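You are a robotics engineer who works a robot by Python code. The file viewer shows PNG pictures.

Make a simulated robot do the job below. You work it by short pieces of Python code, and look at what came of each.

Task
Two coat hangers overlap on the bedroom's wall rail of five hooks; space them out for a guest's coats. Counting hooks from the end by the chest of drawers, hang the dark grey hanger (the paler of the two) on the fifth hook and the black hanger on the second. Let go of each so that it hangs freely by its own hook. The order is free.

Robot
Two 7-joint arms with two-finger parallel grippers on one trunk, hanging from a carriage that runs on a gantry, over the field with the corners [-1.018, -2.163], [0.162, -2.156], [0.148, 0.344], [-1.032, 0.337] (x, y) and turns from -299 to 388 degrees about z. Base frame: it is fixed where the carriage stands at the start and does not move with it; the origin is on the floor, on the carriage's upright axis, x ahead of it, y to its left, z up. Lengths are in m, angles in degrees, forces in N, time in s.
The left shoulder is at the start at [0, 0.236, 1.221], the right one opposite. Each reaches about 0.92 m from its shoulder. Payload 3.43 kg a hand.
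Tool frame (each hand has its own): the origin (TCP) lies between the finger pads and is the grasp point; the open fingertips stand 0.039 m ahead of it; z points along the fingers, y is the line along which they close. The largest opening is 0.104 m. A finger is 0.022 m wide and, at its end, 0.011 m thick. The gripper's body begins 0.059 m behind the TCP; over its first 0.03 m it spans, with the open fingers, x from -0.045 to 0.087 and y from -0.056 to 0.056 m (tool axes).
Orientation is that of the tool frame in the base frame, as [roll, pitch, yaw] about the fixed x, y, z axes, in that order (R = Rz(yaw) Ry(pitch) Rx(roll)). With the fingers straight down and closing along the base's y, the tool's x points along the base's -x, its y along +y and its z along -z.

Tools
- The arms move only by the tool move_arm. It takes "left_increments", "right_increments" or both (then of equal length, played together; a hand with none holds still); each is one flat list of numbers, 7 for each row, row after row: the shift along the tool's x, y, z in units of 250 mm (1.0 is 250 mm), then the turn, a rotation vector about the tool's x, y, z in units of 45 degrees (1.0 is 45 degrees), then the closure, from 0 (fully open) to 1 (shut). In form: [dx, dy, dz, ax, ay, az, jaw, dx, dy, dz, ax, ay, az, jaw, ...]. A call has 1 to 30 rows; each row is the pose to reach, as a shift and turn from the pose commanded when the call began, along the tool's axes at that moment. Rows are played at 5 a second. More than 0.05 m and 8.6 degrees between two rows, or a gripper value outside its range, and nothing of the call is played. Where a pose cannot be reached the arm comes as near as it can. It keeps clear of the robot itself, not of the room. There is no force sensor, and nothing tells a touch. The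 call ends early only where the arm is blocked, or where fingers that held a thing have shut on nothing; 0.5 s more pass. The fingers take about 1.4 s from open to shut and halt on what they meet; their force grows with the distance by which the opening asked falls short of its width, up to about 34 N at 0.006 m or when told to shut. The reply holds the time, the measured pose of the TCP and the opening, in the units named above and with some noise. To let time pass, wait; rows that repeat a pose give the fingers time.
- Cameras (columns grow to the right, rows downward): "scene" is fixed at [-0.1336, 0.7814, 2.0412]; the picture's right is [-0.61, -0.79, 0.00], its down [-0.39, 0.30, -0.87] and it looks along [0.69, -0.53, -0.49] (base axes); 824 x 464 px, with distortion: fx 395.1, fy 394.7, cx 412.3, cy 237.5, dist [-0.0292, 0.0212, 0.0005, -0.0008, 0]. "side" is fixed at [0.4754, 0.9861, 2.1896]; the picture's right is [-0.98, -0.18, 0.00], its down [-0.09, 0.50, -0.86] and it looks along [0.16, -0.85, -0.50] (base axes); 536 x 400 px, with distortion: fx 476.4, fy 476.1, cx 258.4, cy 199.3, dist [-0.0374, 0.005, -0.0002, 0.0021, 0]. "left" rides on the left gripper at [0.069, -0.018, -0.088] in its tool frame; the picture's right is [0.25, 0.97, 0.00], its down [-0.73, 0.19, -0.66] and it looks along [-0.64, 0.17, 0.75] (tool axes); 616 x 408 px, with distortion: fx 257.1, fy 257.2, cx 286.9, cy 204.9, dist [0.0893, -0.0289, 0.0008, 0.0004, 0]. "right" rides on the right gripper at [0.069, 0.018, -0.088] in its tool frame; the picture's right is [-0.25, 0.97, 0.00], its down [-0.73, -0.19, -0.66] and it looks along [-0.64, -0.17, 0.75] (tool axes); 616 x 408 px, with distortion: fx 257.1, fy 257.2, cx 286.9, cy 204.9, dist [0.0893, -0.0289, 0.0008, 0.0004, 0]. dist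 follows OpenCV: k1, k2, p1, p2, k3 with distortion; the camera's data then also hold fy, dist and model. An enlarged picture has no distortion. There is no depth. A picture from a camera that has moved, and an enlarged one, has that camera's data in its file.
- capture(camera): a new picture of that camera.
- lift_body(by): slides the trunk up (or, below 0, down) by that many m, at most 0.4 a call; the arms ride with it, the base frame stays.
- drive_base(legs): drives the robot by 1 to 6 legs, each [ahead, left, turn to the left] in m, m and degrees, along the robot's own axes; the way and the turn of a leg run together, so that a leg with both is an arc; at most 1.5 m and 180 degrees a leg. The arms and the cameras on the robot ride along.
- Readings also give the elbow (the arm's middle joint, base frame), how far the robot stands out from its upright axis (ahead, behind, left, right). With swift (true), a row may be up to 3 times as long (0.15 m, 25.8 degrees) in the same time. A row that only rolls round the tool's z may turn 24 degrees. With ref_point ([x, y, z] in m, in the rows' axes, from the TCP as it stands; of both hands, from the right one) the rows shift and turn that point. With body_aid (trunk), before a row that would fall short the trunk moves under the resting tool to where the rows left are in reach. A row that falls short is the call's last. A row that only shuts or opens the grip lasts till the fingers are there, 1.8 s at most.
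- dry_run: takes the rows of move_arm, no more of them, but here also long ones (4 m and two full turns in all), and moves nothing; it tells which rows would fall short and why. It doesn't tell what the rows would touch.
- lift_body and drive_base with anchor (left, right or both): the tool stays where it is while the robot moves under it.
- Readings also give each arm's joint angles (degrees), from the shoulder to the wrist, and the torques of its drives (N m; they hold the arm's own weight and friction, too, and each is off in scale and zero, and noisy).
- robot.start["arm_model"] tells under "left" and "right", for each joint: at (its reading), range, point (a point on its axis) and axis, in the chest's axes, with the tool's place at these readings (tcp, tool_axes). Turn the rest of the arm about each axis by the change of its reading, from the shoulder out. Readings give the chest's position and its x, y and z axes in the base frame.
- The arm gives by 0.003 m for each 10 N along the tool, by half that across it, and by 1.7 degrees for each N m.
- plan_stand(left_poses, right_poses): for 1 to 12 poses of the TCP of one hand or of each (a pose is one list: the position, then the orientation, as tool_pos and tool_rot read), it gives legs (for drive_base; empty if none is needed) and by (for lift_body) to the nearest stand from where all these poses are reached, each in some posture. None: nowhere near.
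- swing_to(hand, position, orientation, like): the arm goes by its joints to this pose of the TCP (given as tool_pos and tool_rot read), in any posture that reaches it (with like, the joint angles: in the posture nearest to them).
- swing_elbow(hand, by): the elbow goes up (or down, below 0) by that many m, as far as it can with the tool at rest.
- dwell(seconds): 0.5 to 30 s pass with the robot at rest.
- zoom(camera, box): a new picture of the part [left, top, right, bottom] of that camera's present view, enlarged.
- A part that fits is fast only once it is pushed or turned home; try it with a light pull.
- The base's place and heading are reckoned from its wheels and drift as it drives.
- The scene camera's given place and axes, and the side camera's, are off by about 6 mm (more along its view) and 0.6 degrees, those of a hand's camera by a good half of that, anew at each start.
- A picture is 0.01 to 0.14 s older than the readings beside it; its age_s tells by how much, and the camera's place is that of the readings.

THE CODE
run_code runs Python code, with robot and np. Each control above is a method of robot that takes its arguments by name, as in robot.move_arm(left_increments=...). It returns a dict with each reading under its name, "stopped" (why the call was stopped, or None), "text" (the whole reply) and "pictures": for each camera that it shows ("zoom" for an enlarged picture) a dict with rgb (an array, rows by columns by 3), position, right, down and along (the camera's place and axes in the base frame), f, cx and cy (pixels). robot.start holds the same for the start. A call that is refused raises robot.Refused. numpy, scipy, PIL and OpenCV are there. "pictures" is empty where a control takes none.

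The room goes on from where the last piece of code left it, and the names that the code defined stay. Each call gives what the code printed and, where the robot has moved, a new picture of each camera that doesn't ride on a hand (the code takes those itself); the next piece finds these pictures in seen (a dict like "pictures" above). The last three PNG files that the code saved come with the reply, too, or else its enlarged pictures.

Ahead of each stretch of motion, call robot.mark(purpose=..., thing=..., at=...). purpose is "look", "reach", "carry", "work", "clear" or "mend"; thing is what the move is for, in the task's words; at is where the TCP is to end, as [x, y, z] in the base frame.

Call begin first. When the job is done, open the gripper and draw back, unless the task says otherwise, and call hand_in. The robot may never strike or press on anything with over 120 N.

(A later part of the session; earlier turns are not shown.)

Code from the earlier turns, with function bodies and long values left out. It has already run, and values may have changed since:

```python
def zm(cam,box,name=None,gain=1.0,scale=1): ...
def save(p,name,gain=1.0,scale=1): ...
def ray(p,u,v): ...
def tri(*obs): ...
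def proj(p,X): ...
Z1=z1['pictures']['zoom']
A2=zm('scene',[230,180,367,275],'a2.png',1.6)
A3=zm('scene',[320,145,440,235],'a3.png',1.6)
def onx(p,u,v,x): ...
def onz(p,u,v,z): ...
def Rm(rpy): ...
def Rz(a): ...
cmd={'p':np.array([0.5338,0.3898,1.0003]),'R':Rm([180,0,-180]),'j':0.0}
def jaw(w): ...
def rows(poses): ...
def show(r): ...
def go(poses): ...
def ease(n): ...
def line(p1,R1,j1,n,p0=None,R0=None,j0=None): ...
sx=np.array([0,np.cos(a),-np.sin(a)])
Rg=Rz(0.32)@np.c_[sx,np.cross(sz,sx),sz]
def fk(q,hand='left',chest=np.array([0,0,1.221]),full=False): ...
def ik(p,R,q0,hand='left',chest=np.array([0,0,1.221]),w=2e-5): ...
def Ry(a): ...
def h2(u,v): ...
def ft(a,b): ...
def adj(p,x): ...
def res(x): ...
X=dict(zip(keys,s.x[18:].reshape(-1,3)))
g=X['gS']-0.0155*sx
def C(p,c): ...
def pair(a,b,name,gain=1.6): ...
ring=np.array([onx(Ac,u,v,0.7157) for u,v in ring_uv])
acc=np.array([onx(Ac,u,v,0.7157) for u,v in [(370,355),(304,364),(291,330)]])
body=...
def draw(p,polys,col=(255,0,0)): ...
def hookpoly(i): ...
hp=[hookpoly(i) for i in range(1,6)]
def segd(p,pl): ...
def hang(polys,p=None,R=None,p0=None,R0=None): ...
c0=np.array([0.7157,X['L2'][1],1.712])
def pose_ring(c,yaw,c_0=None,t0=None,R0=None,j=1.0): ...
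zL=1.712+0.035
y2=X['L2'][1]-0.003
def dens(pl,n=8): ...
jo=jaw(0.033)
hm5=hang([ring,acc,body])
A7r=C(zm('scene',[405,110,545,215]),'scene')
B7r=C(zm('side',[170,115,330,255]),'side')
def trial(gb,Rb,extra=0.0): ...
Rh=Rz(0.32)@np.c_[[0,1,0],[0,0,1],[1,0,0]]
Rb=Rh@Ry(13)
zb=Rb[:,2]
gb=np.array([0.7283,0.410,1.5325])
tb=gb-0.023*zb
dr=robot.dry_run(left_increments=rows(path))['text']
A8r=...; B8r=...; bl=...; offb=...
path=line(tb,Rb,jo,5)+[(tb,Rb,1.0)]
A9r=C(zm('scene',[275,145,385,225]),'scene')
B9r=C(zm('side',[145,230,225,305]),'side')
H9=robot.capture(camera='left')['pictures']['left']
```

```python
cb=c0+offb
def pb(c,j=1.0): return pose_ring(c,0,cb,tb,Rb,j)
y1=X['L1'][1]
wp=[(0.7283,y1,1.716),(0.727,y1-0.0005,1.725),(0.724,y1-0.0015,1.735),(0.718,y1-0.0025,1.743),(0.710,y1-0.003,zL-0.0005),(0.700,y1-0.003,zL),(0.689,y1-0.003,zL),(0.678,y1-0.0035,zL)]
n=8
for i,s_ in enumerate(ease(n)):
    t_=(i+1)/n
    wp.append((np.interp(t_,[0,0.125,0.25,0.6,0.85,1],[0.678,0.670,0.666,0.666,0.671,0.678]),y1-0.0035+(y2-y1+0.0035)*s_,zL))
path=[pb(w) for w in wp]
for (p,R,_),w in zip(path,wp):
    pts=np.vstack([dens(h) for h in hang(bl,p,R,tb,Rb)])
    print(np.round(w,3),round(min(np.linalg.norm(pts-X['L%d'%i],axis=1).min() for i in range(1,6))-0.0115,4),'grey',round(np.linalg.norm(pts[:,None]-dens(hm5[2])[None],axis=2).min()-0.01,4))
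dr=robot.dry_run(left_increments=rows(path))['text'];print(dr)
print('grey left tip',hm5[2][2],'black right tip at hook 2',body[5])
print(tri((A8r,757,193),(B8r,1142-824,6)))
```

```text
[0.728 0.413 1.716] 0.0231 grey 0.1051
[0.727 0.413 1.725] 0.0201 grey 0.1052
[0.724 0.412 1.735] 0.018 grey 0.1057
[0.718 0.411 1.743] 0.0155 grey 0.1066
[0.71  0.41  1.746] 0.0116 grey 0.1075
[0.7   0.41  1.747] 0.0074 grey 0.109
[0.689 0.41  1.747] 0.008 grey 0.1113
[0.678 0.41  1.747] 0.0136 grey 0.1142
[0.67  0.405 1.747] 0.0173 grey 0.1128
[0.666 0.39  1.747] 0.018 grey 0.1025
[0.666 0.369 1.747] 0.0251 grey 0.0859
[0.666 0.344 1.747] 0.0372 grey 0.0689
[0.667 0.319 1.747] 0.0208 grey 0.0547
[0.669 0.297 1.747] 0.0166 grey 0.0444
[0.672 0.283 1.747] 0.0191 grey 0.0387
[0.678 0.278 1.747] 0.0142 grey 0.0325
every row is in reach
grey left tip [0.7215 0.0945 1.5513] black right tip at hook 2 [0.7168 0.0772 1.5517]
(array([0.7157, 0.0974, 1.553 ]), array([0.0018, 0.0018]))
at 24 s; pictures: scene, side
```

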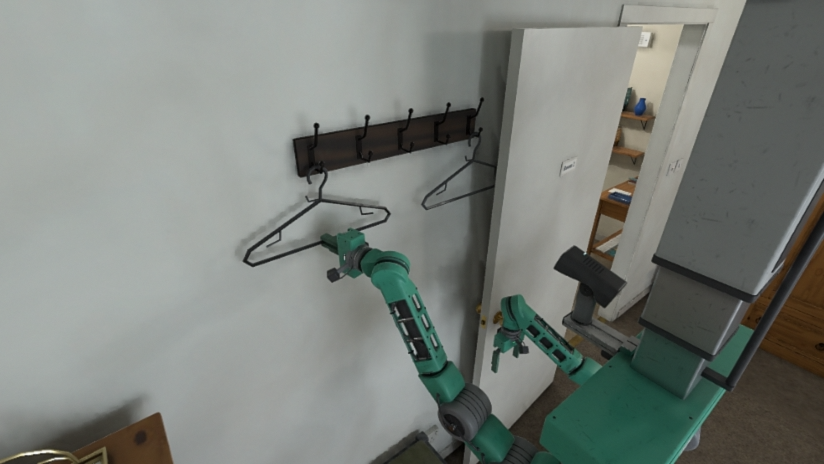

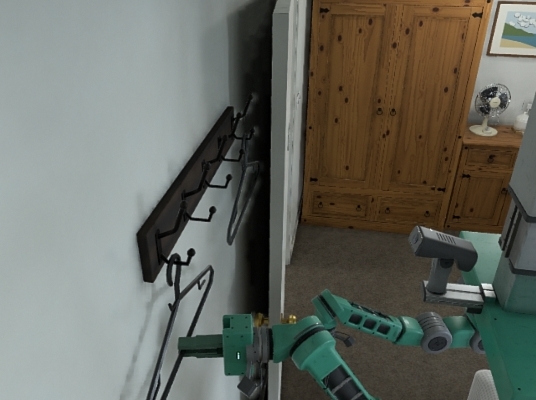

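```python
Ag=C(zm('scene',[405,110,545,215]),'scene');Bg=C(zm('side',[170,115,330,255]),'side')
pair(draw(Ag,hm5),draw(Bg,hm5),'ov.png',1.8)
df=lambda a,b:{'rgb':np.dstack([a['rgb'][...,1],b['rgb'][...,1],b['rgb'][...,1]])}
pair(df(Ag,A7r),df(Bg,B7r),'df.png',1.8)
Bt=C(zm('side',[195,190,275,250]),'side');Bu=C(zm('side',[210,125,290,185]),'side')
pair(draw(Bt,hm5),draw(Bu,hm5+hp[4:]),'tip.png',1.8)
print(proj(Bt,hm5[2][1:4]),proj(Bu,hm5[2][4:]),proj(Bu,hm5[0][5]))
```

```text
ov.png (460, 824, 3) (396, 536, 3)
df.png (460, 824, 3) (396, 536, 3)
tip.png (396, 536, 3) (396, 536, 3)
[[227.6434 262.1126]
 [220.3027 338.0318]
 [231.7846 356.2861]] [[319.0562 319.9629]
 [323.1982 271.5254]
 [317.8062 240.3017]
 [231.4181 272.2372]] [[224.9454  68.1671]]
at 24 s; pictures: ov.png, df.png, tip.png
```

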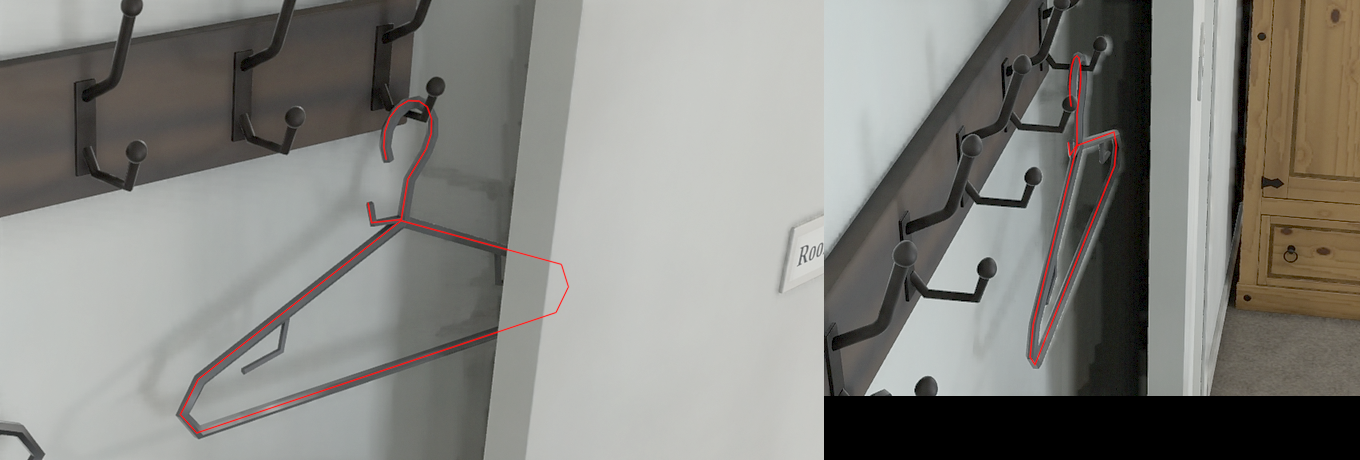

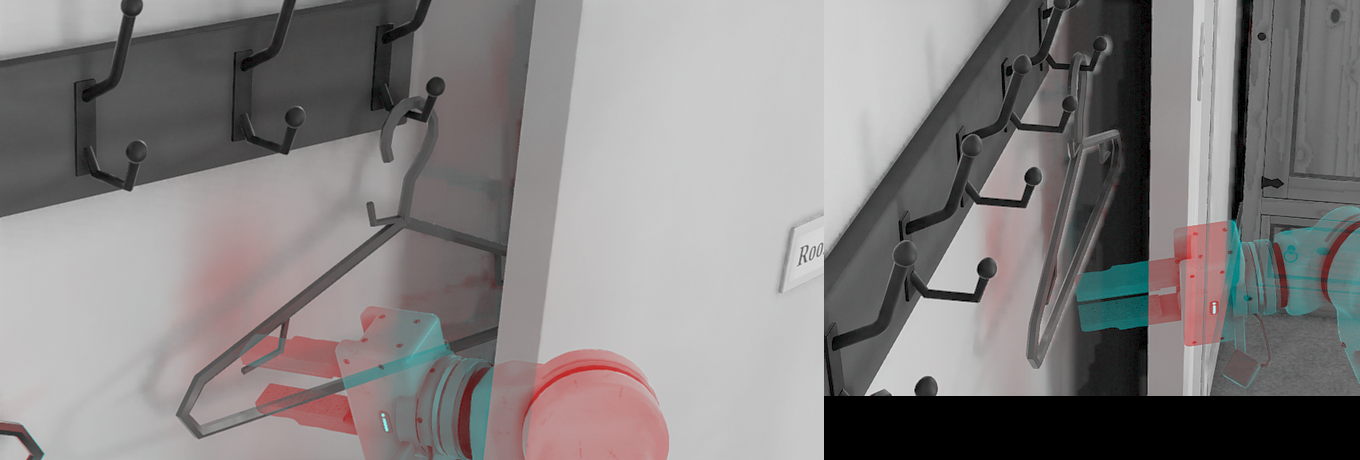

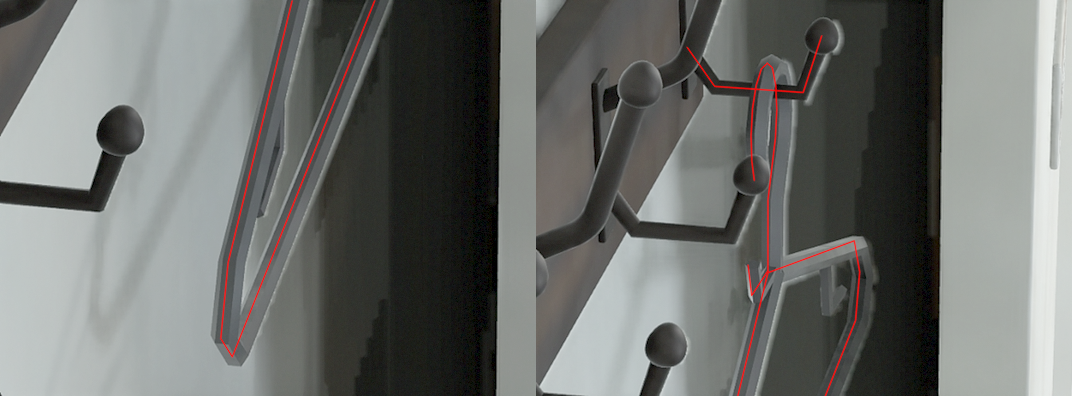

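```python
def pb(c,yaw=0,j=1.0): return pose_ring(c,yaw,cb,tb,Rb,j)
yaws=[0]*8+list(-4*ease(8))
path=[pb(w,y_) for w,y_ in zip(wp,yaws)]
dr=robot.dry_run(left_increments=rows(path+[pb((0.714,y2,zL),-4),pb((0.714,y2+0.003,1.712),-4)]))['text'];print(dr)
if dr.startswith('every'):
    robot.mark(purpose='carry',thing='black hanger',at=[float(x) for x in pb((0.714,y2+0.003,1.712),-4)[0]])
    r10=go(path)
    hb=hang(bl,None,None,tb,Rb)
    A10=C(zm('scene',[340,135,450,215]),'scene');B10=C(zm('side',[190,190,270,260]),'side')
    pair(draw(A10,hb+hp[1:2]),draw(B10,hb+hp[1:2]),'ov.png',1.8)
    H10=robot.capture(camera='left')['pictures']['left'];save(draw(C(H10,'hand'),[dens(b) for b in hb[:2]]+hp[1:2]),'h10.png',1.3,2)
```

```text
every row is in reach
stopped None
time_s 27.6
left_tool_pos [0.6553, 0.2707, 1.5681]
left_tool_rot [90.0, -0.2, 99.3]
left_gripper_width 0.0102
left_joint angles [0.0, 58.1, 55.9, 44.2, 146.6, 81.2, 70.5]
left_joint torques [-0.4, 19.65, 10.73, 4.83, -0.02, -1.45, -0.16]
left_elbow [0.271, 0.2349, 1.2366]
chest position [0.0002, 0.0001, 1.217]
cmd [0.6549 0.2712 1.5675] [90.    0.   99.32]
ov.png (460, 824, 3) (396, 536, 3)
at 28 s; pictures: scene, side, ov.png, h10.png
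```

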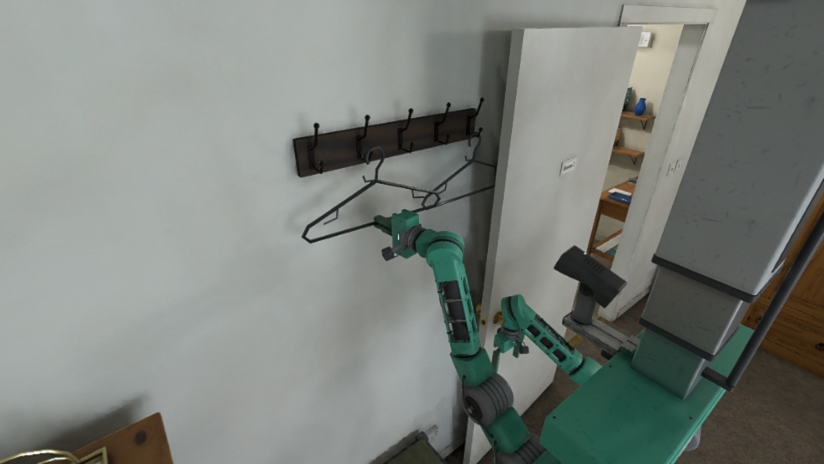

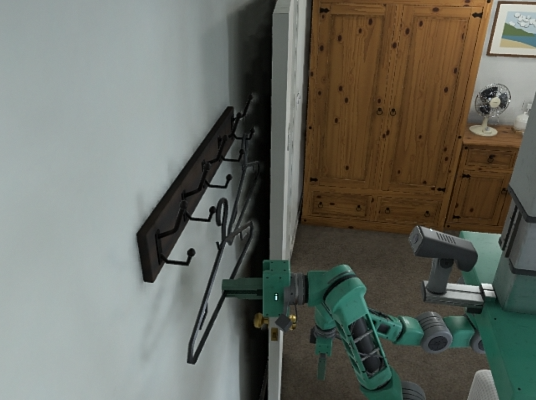

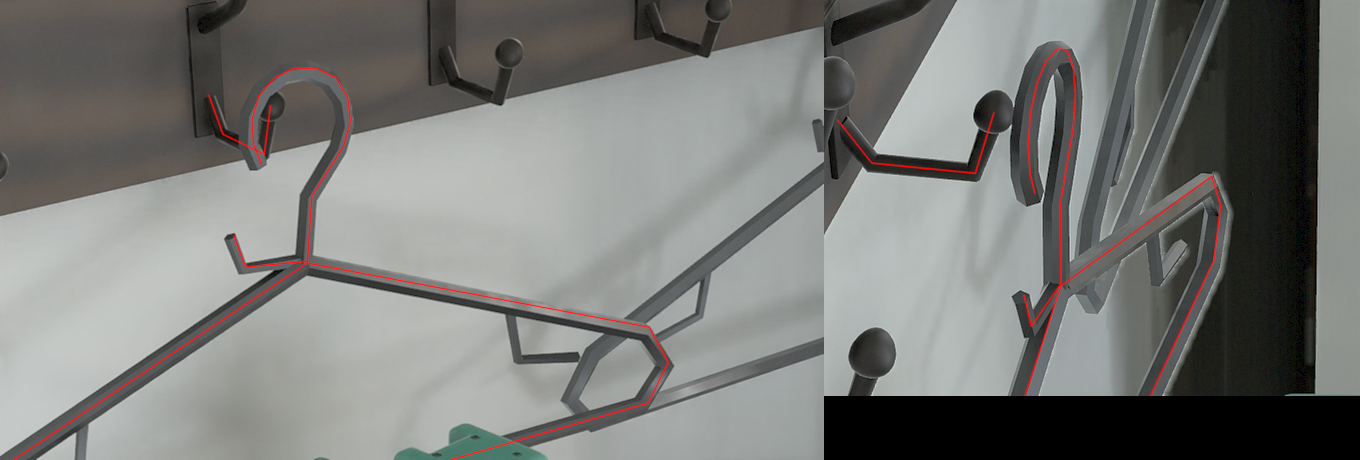

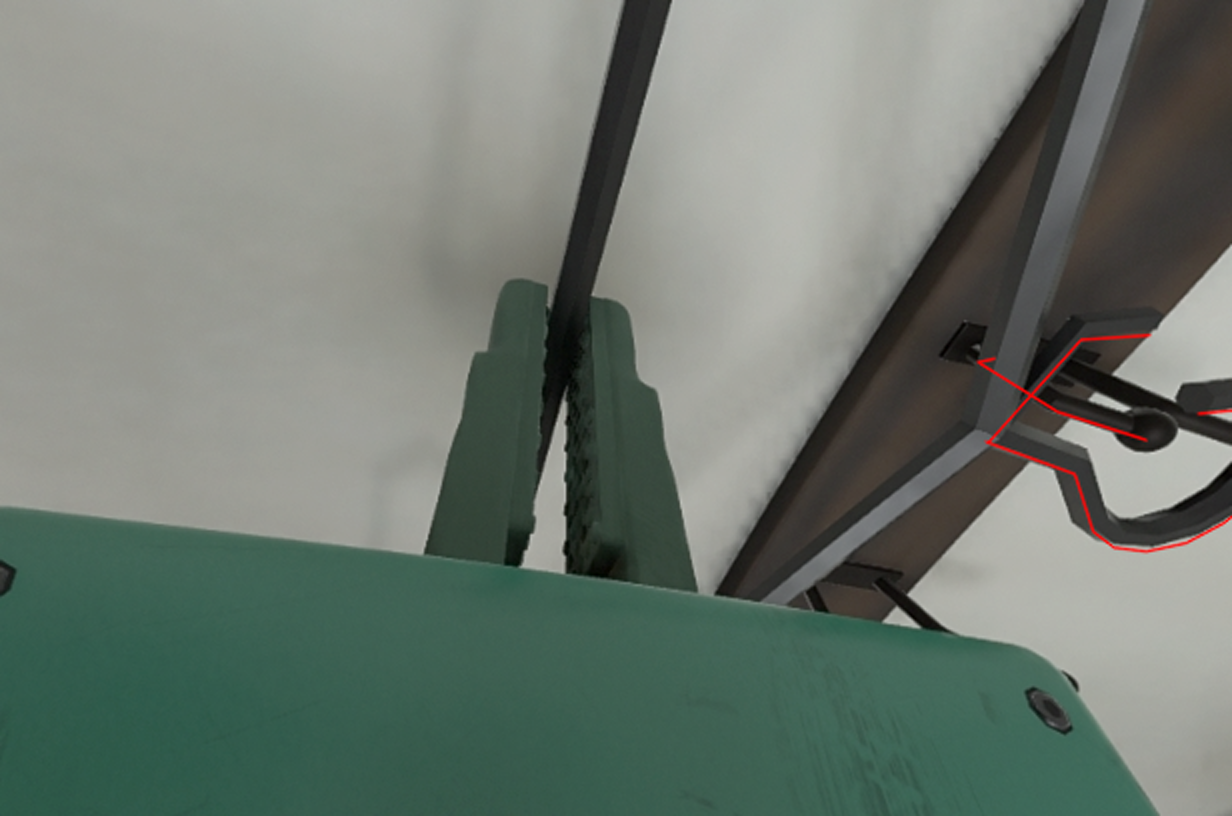

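```python
y2c=X['L2'][1]-0.0003
wq=[(0.682,y2,zL),(0.690,y2,zL+0.0003),(0.699,y2,zL+0.0003),(0.707,y2,zL-0.0005),(0.712,y2+0.0005,zL-0.004),(0.7138,y2+0.0015,zL-0.011),(0.7138,y2c,zL-0.020),(0.7138,y2c,zL-0.028),(0.7138,y2c,zL-0.033),(0.7138,y2c,zL-0.0345)]
path=[pb(w,-4) for w in wq]
r11=go(path)
hb=hang(bl,None,None,tb,Rb)
A11=C(zm('scene',[335,140,450,222]),'scene');B11=C(zm('side',[180,200,260,265]),'side')
pair(draw(A11,hb+hp[1:2]),draw(B11,hb+hp[1:2]),'ov.png',1.8);pair(A11,B11,'raw.png',1.8)
H11=robot.capture(camera='left')['pictures']['left'];save(H11,'h11.png',1.3,2)
```

```text
stopped None
time_s 30.0
left_tool_pos [0.6898, 0.2735, 1.5337]
left_tool_rot [89.9, -0.2, 99.3]
left_gripper_width 0.0102
left_joint angles [0.4, 56.2, 52.2, 44.9, 148.9, 75.0, 73.4]
left_joint torques [-1.32, 19.75, 10.43, 3.8, -0.24, -1.05, -0.23]
left_elbow [0.2765, 0.2362, 1.2147]
chest position [0.0003, 0.0002, 1.2171]
cmd [0.6907 0.2739 1.533 ] [90.    0.   99.32]
ov.png (460, 824, 3) (396, 536, 3)
raw.png (460, 824, 3) (396, 536, 3)
at 30 s; pictures: scene, side, ov.png, raw.png, h11.png
```

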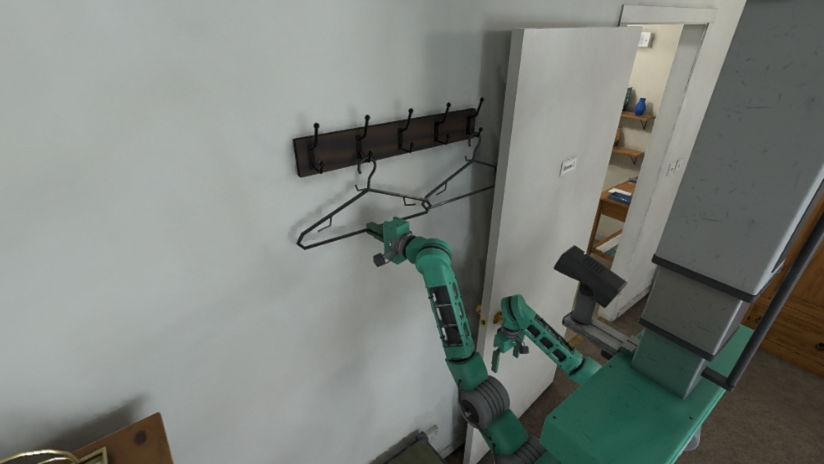

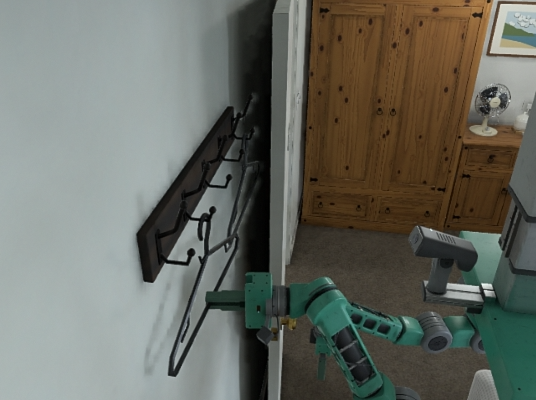

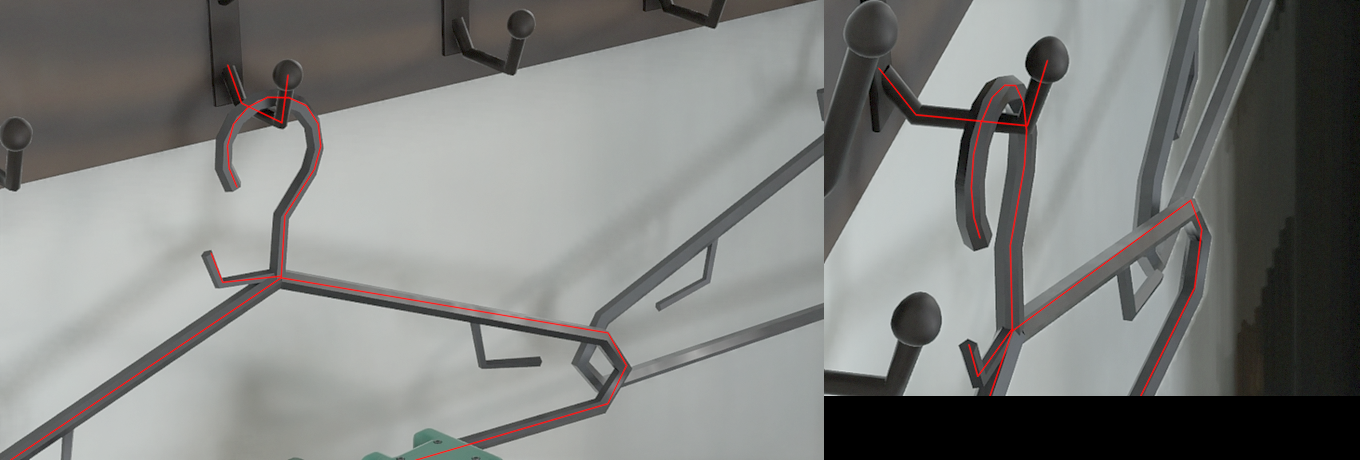

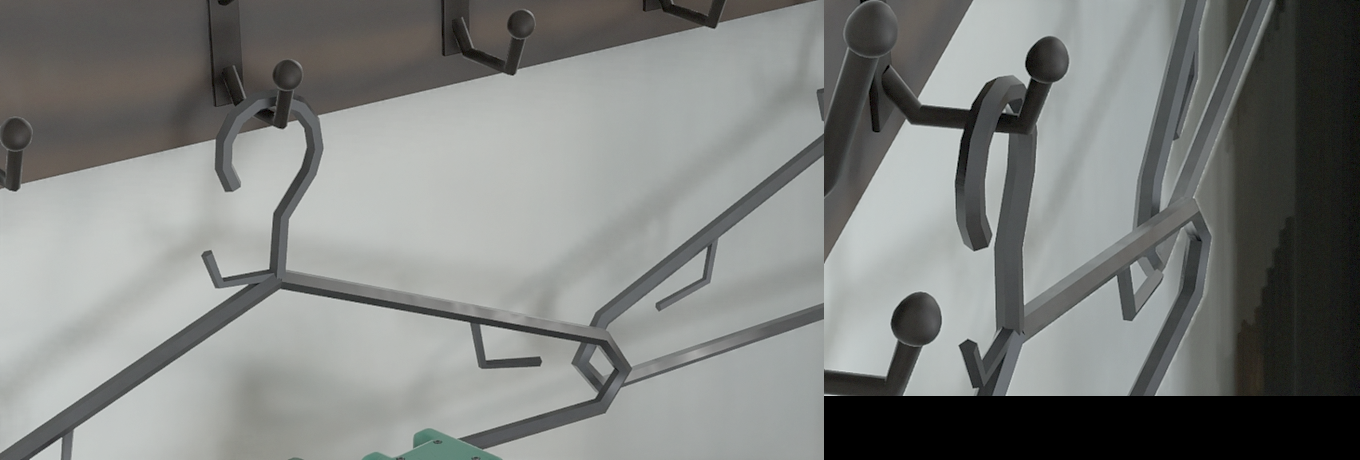

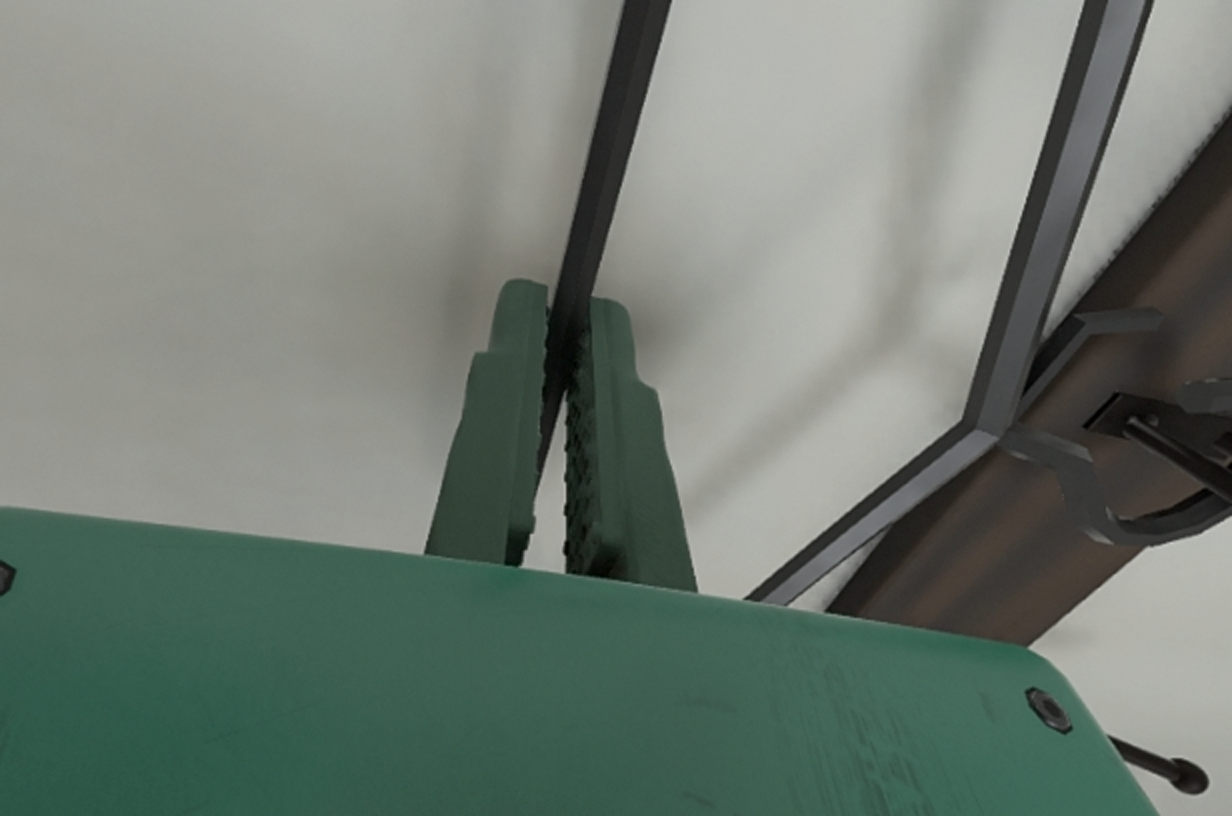

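```python
Rc=cmd['R'];zc=Rc[:,2];p0=cmd['p'].copy()
path=[(p0,Rc,jo)]+[(p0-0.16*zc*s_+np.array([0,0,-0.05])*s_**3,Rc,jo*(1-(i+1)/9)) for i,s_ in enumerate(ease(9))]
dr=robot.dry_run(left_increments=rows(path))['text'];print(dr)
if dr.startswith('every'):
    robot.mark(purpose='clear',thing='black hanger',at=[float(x) for x in path[-1][0]])
    r12=go(path)
    A12=C(zm('scene',[335,140,450,222]),'scene');B12=C(zm('side',[180,200,260,265]),'side')
    pair(draw(A12,hb+hm5),draw(B12,hb+hm5),'ov.png',1.8)
    A13=C(zm('scene',[280,90,530,260]),'scene');B13=C(zm('side',[150,110,300,270]),'side')
    pair(A13,B13,'raw.png',1.4)
    H12=robot.capture(camera='left')['pictures']['left'];save(H12,'h12.png',1.3,2)
```

```text
every row is in reach
stopped None
time_s 33.4
left_tool_pos [0.5324, 0.2478, 1.4838]
left_tool_rot [90.0, 0.3, 99.4]
left_gripper_width 0.1036
left_joint angles [-4.0, 21.4, 74.4, 73.4, 137.6, 95.3, 64.0]
left_joint torques [-0.77, 14.46, 10.8, 2.33, -0.24, -1.16, -0.26]
left_elbow [0.2149, 0.2206, 1.1184]
chest position [0.0002, 0.0001, 1.2167]
cmd [0.5328 0.248  1.483 ] [90.    0.   99.32]
ov.png (460, 824, 3) (396, 536, 3)
raw.png (460, 824, 3) (396, 536, 3)
at 33 s; pictures: scene, side, ov.png, raw.png, h12.png
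```

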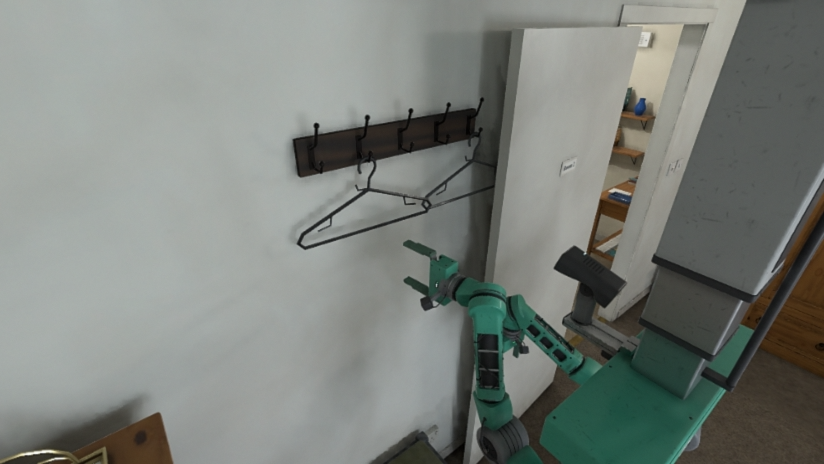

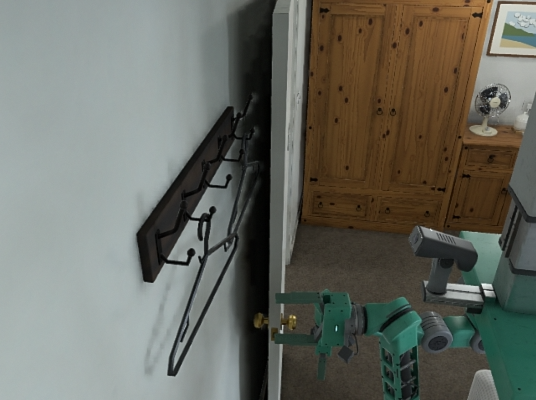

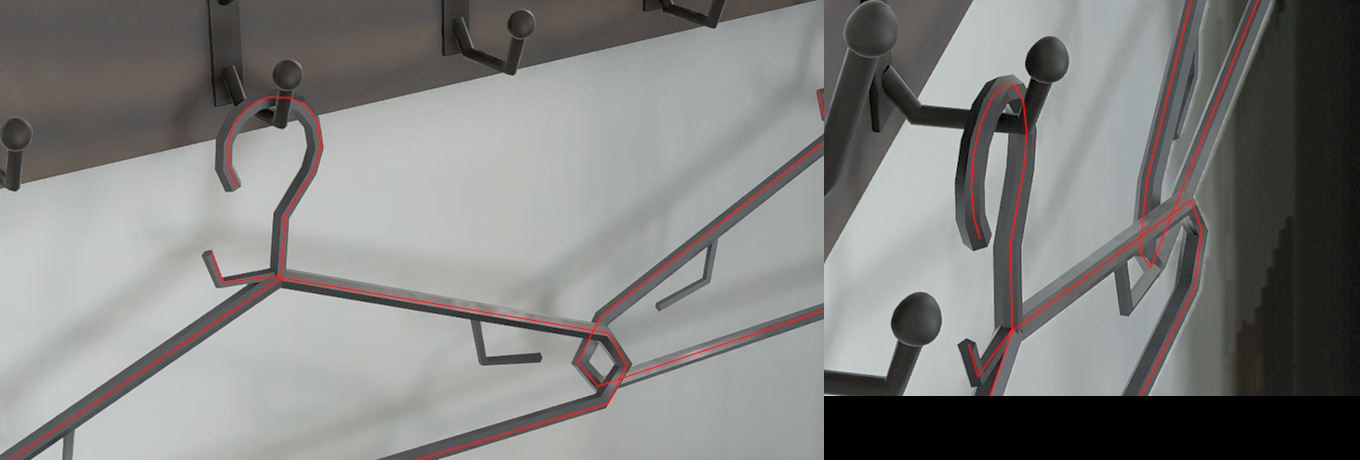

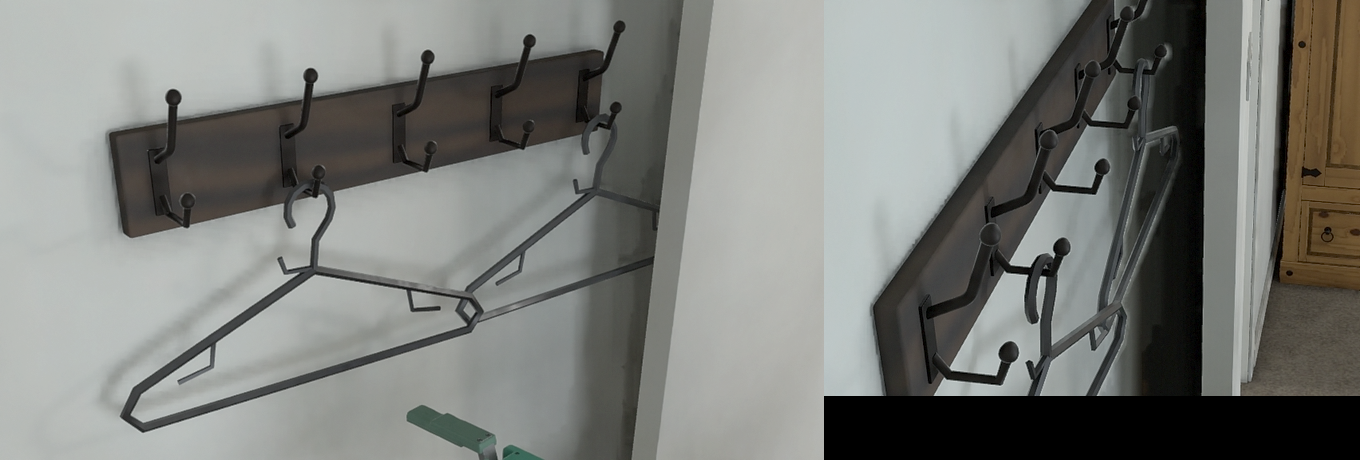

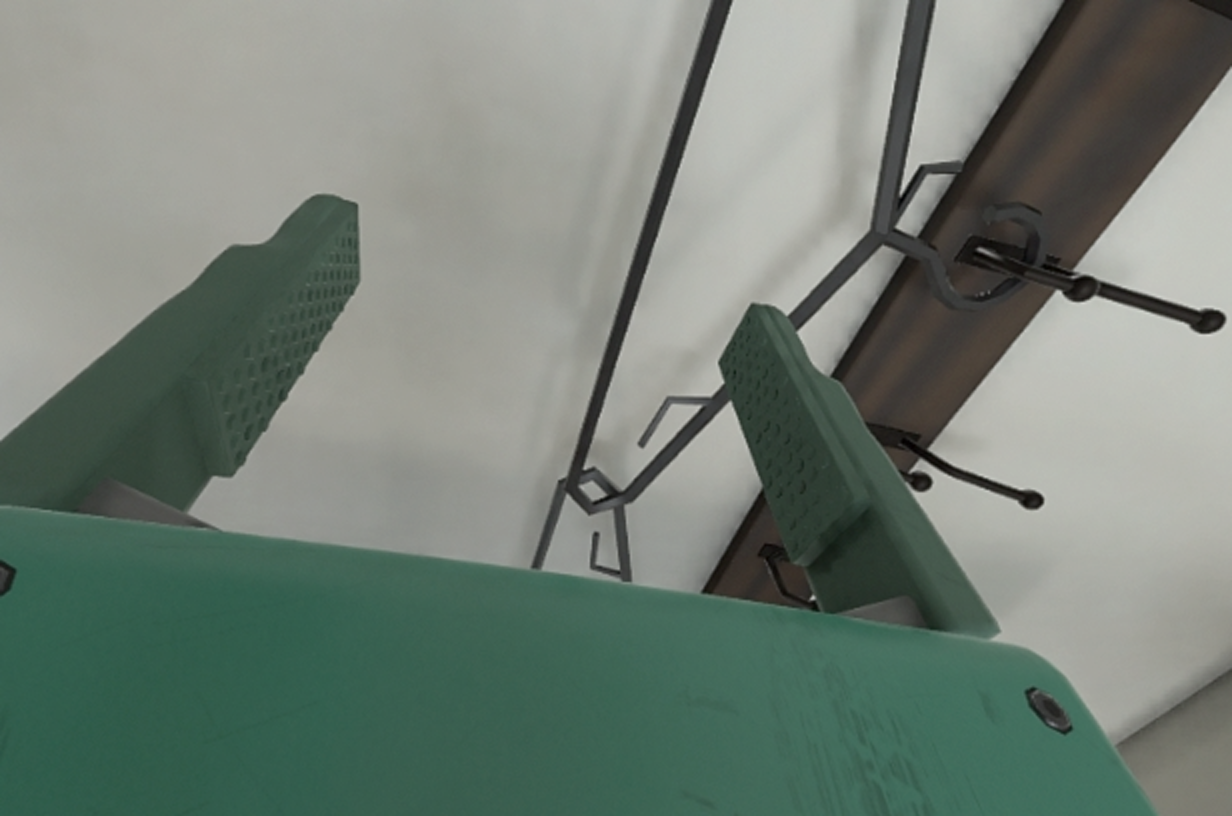

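```python
import time;time.sleep(2)
A14=C(zm('scene',[335,140,450,222]),'scene');B14=C(zm('side',[180,200,260,265]),'side')
pair(df(A14,A12),df(B14,B12),'df.png',1.6)
Zn=zm('scene',[230,110,440,280])
def bright(p,pl):
    uv=np.round(proj(C(p,'scene'),dens(pl))).astype(int);uv=uv[(uv[:,0]>0)&(uv[:,0]<823)&(uv[:,1]<459)]
    return np.median(p['rgb'][uv[:,1],uv[:,0]],0)
print('on hook 2 at start',bright(Z1,body),'on hook 2 now',bright(Zn,hb[2]),'wall',Z1['rgb'][400:450,500:600].mean(),Zn['rgb'][400:450,380:450].mean())
pair(Z1,Zn,'cmp.png',1.3)
```

```text
df.png (460, 824, 3) (396, 536, 3)
on hook 2 at start [56. 59. 61.] on hook 2 now [40. 41. 42.] wall 142.74433333333334 150.078
cmp.png (460, 824, 3) (460, 824, 3)
at 33 s; pictures: df.png, cmp.png
```

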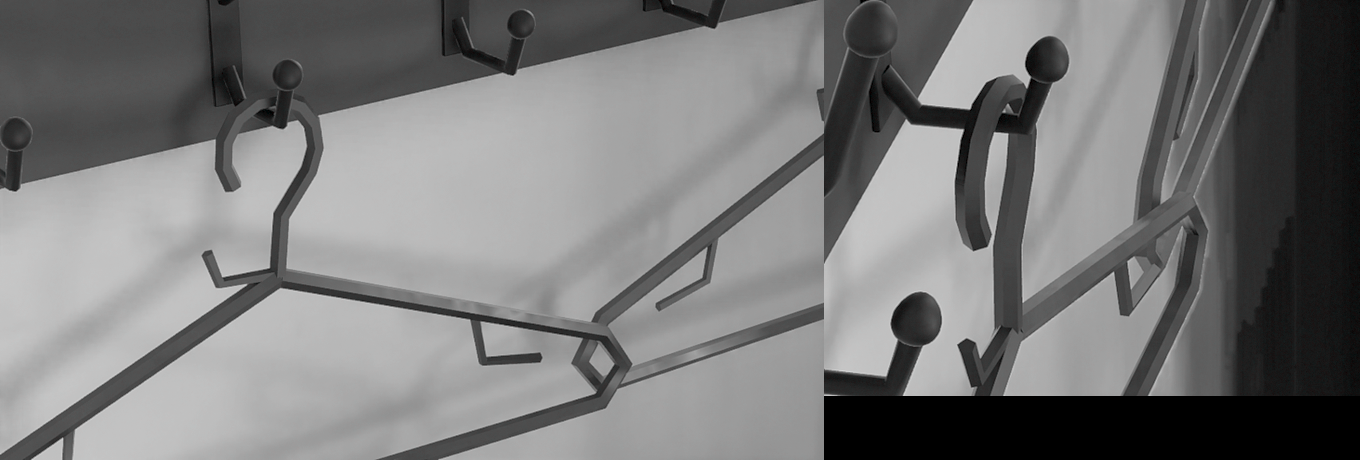

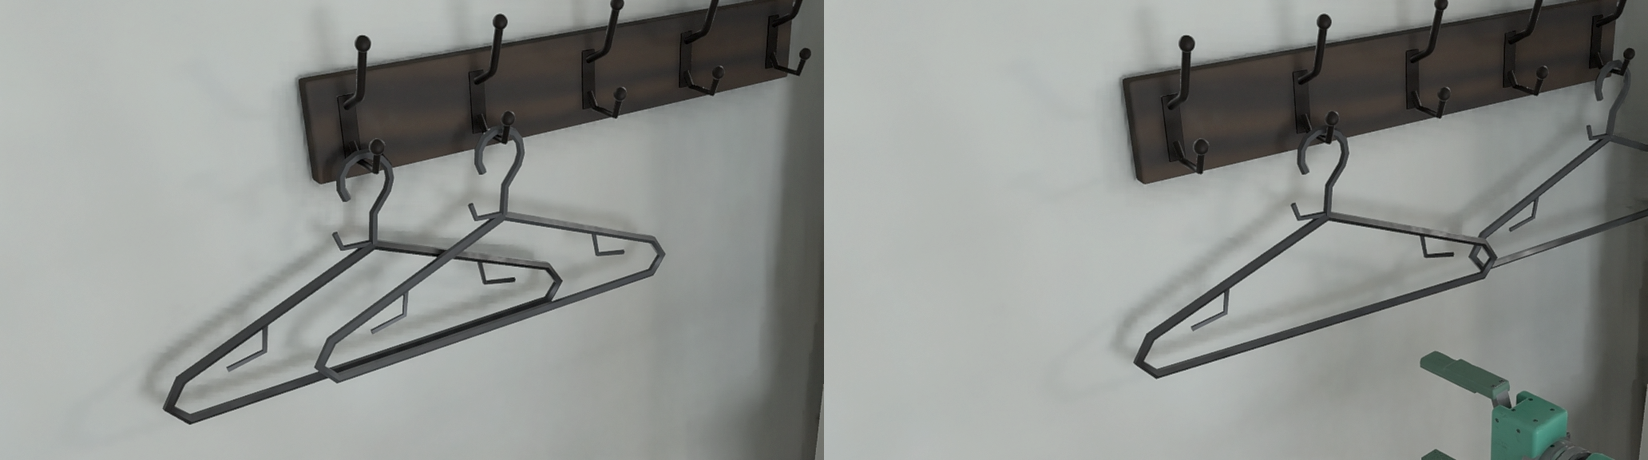

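Request:
hand_in()

```text
Handed in.
```

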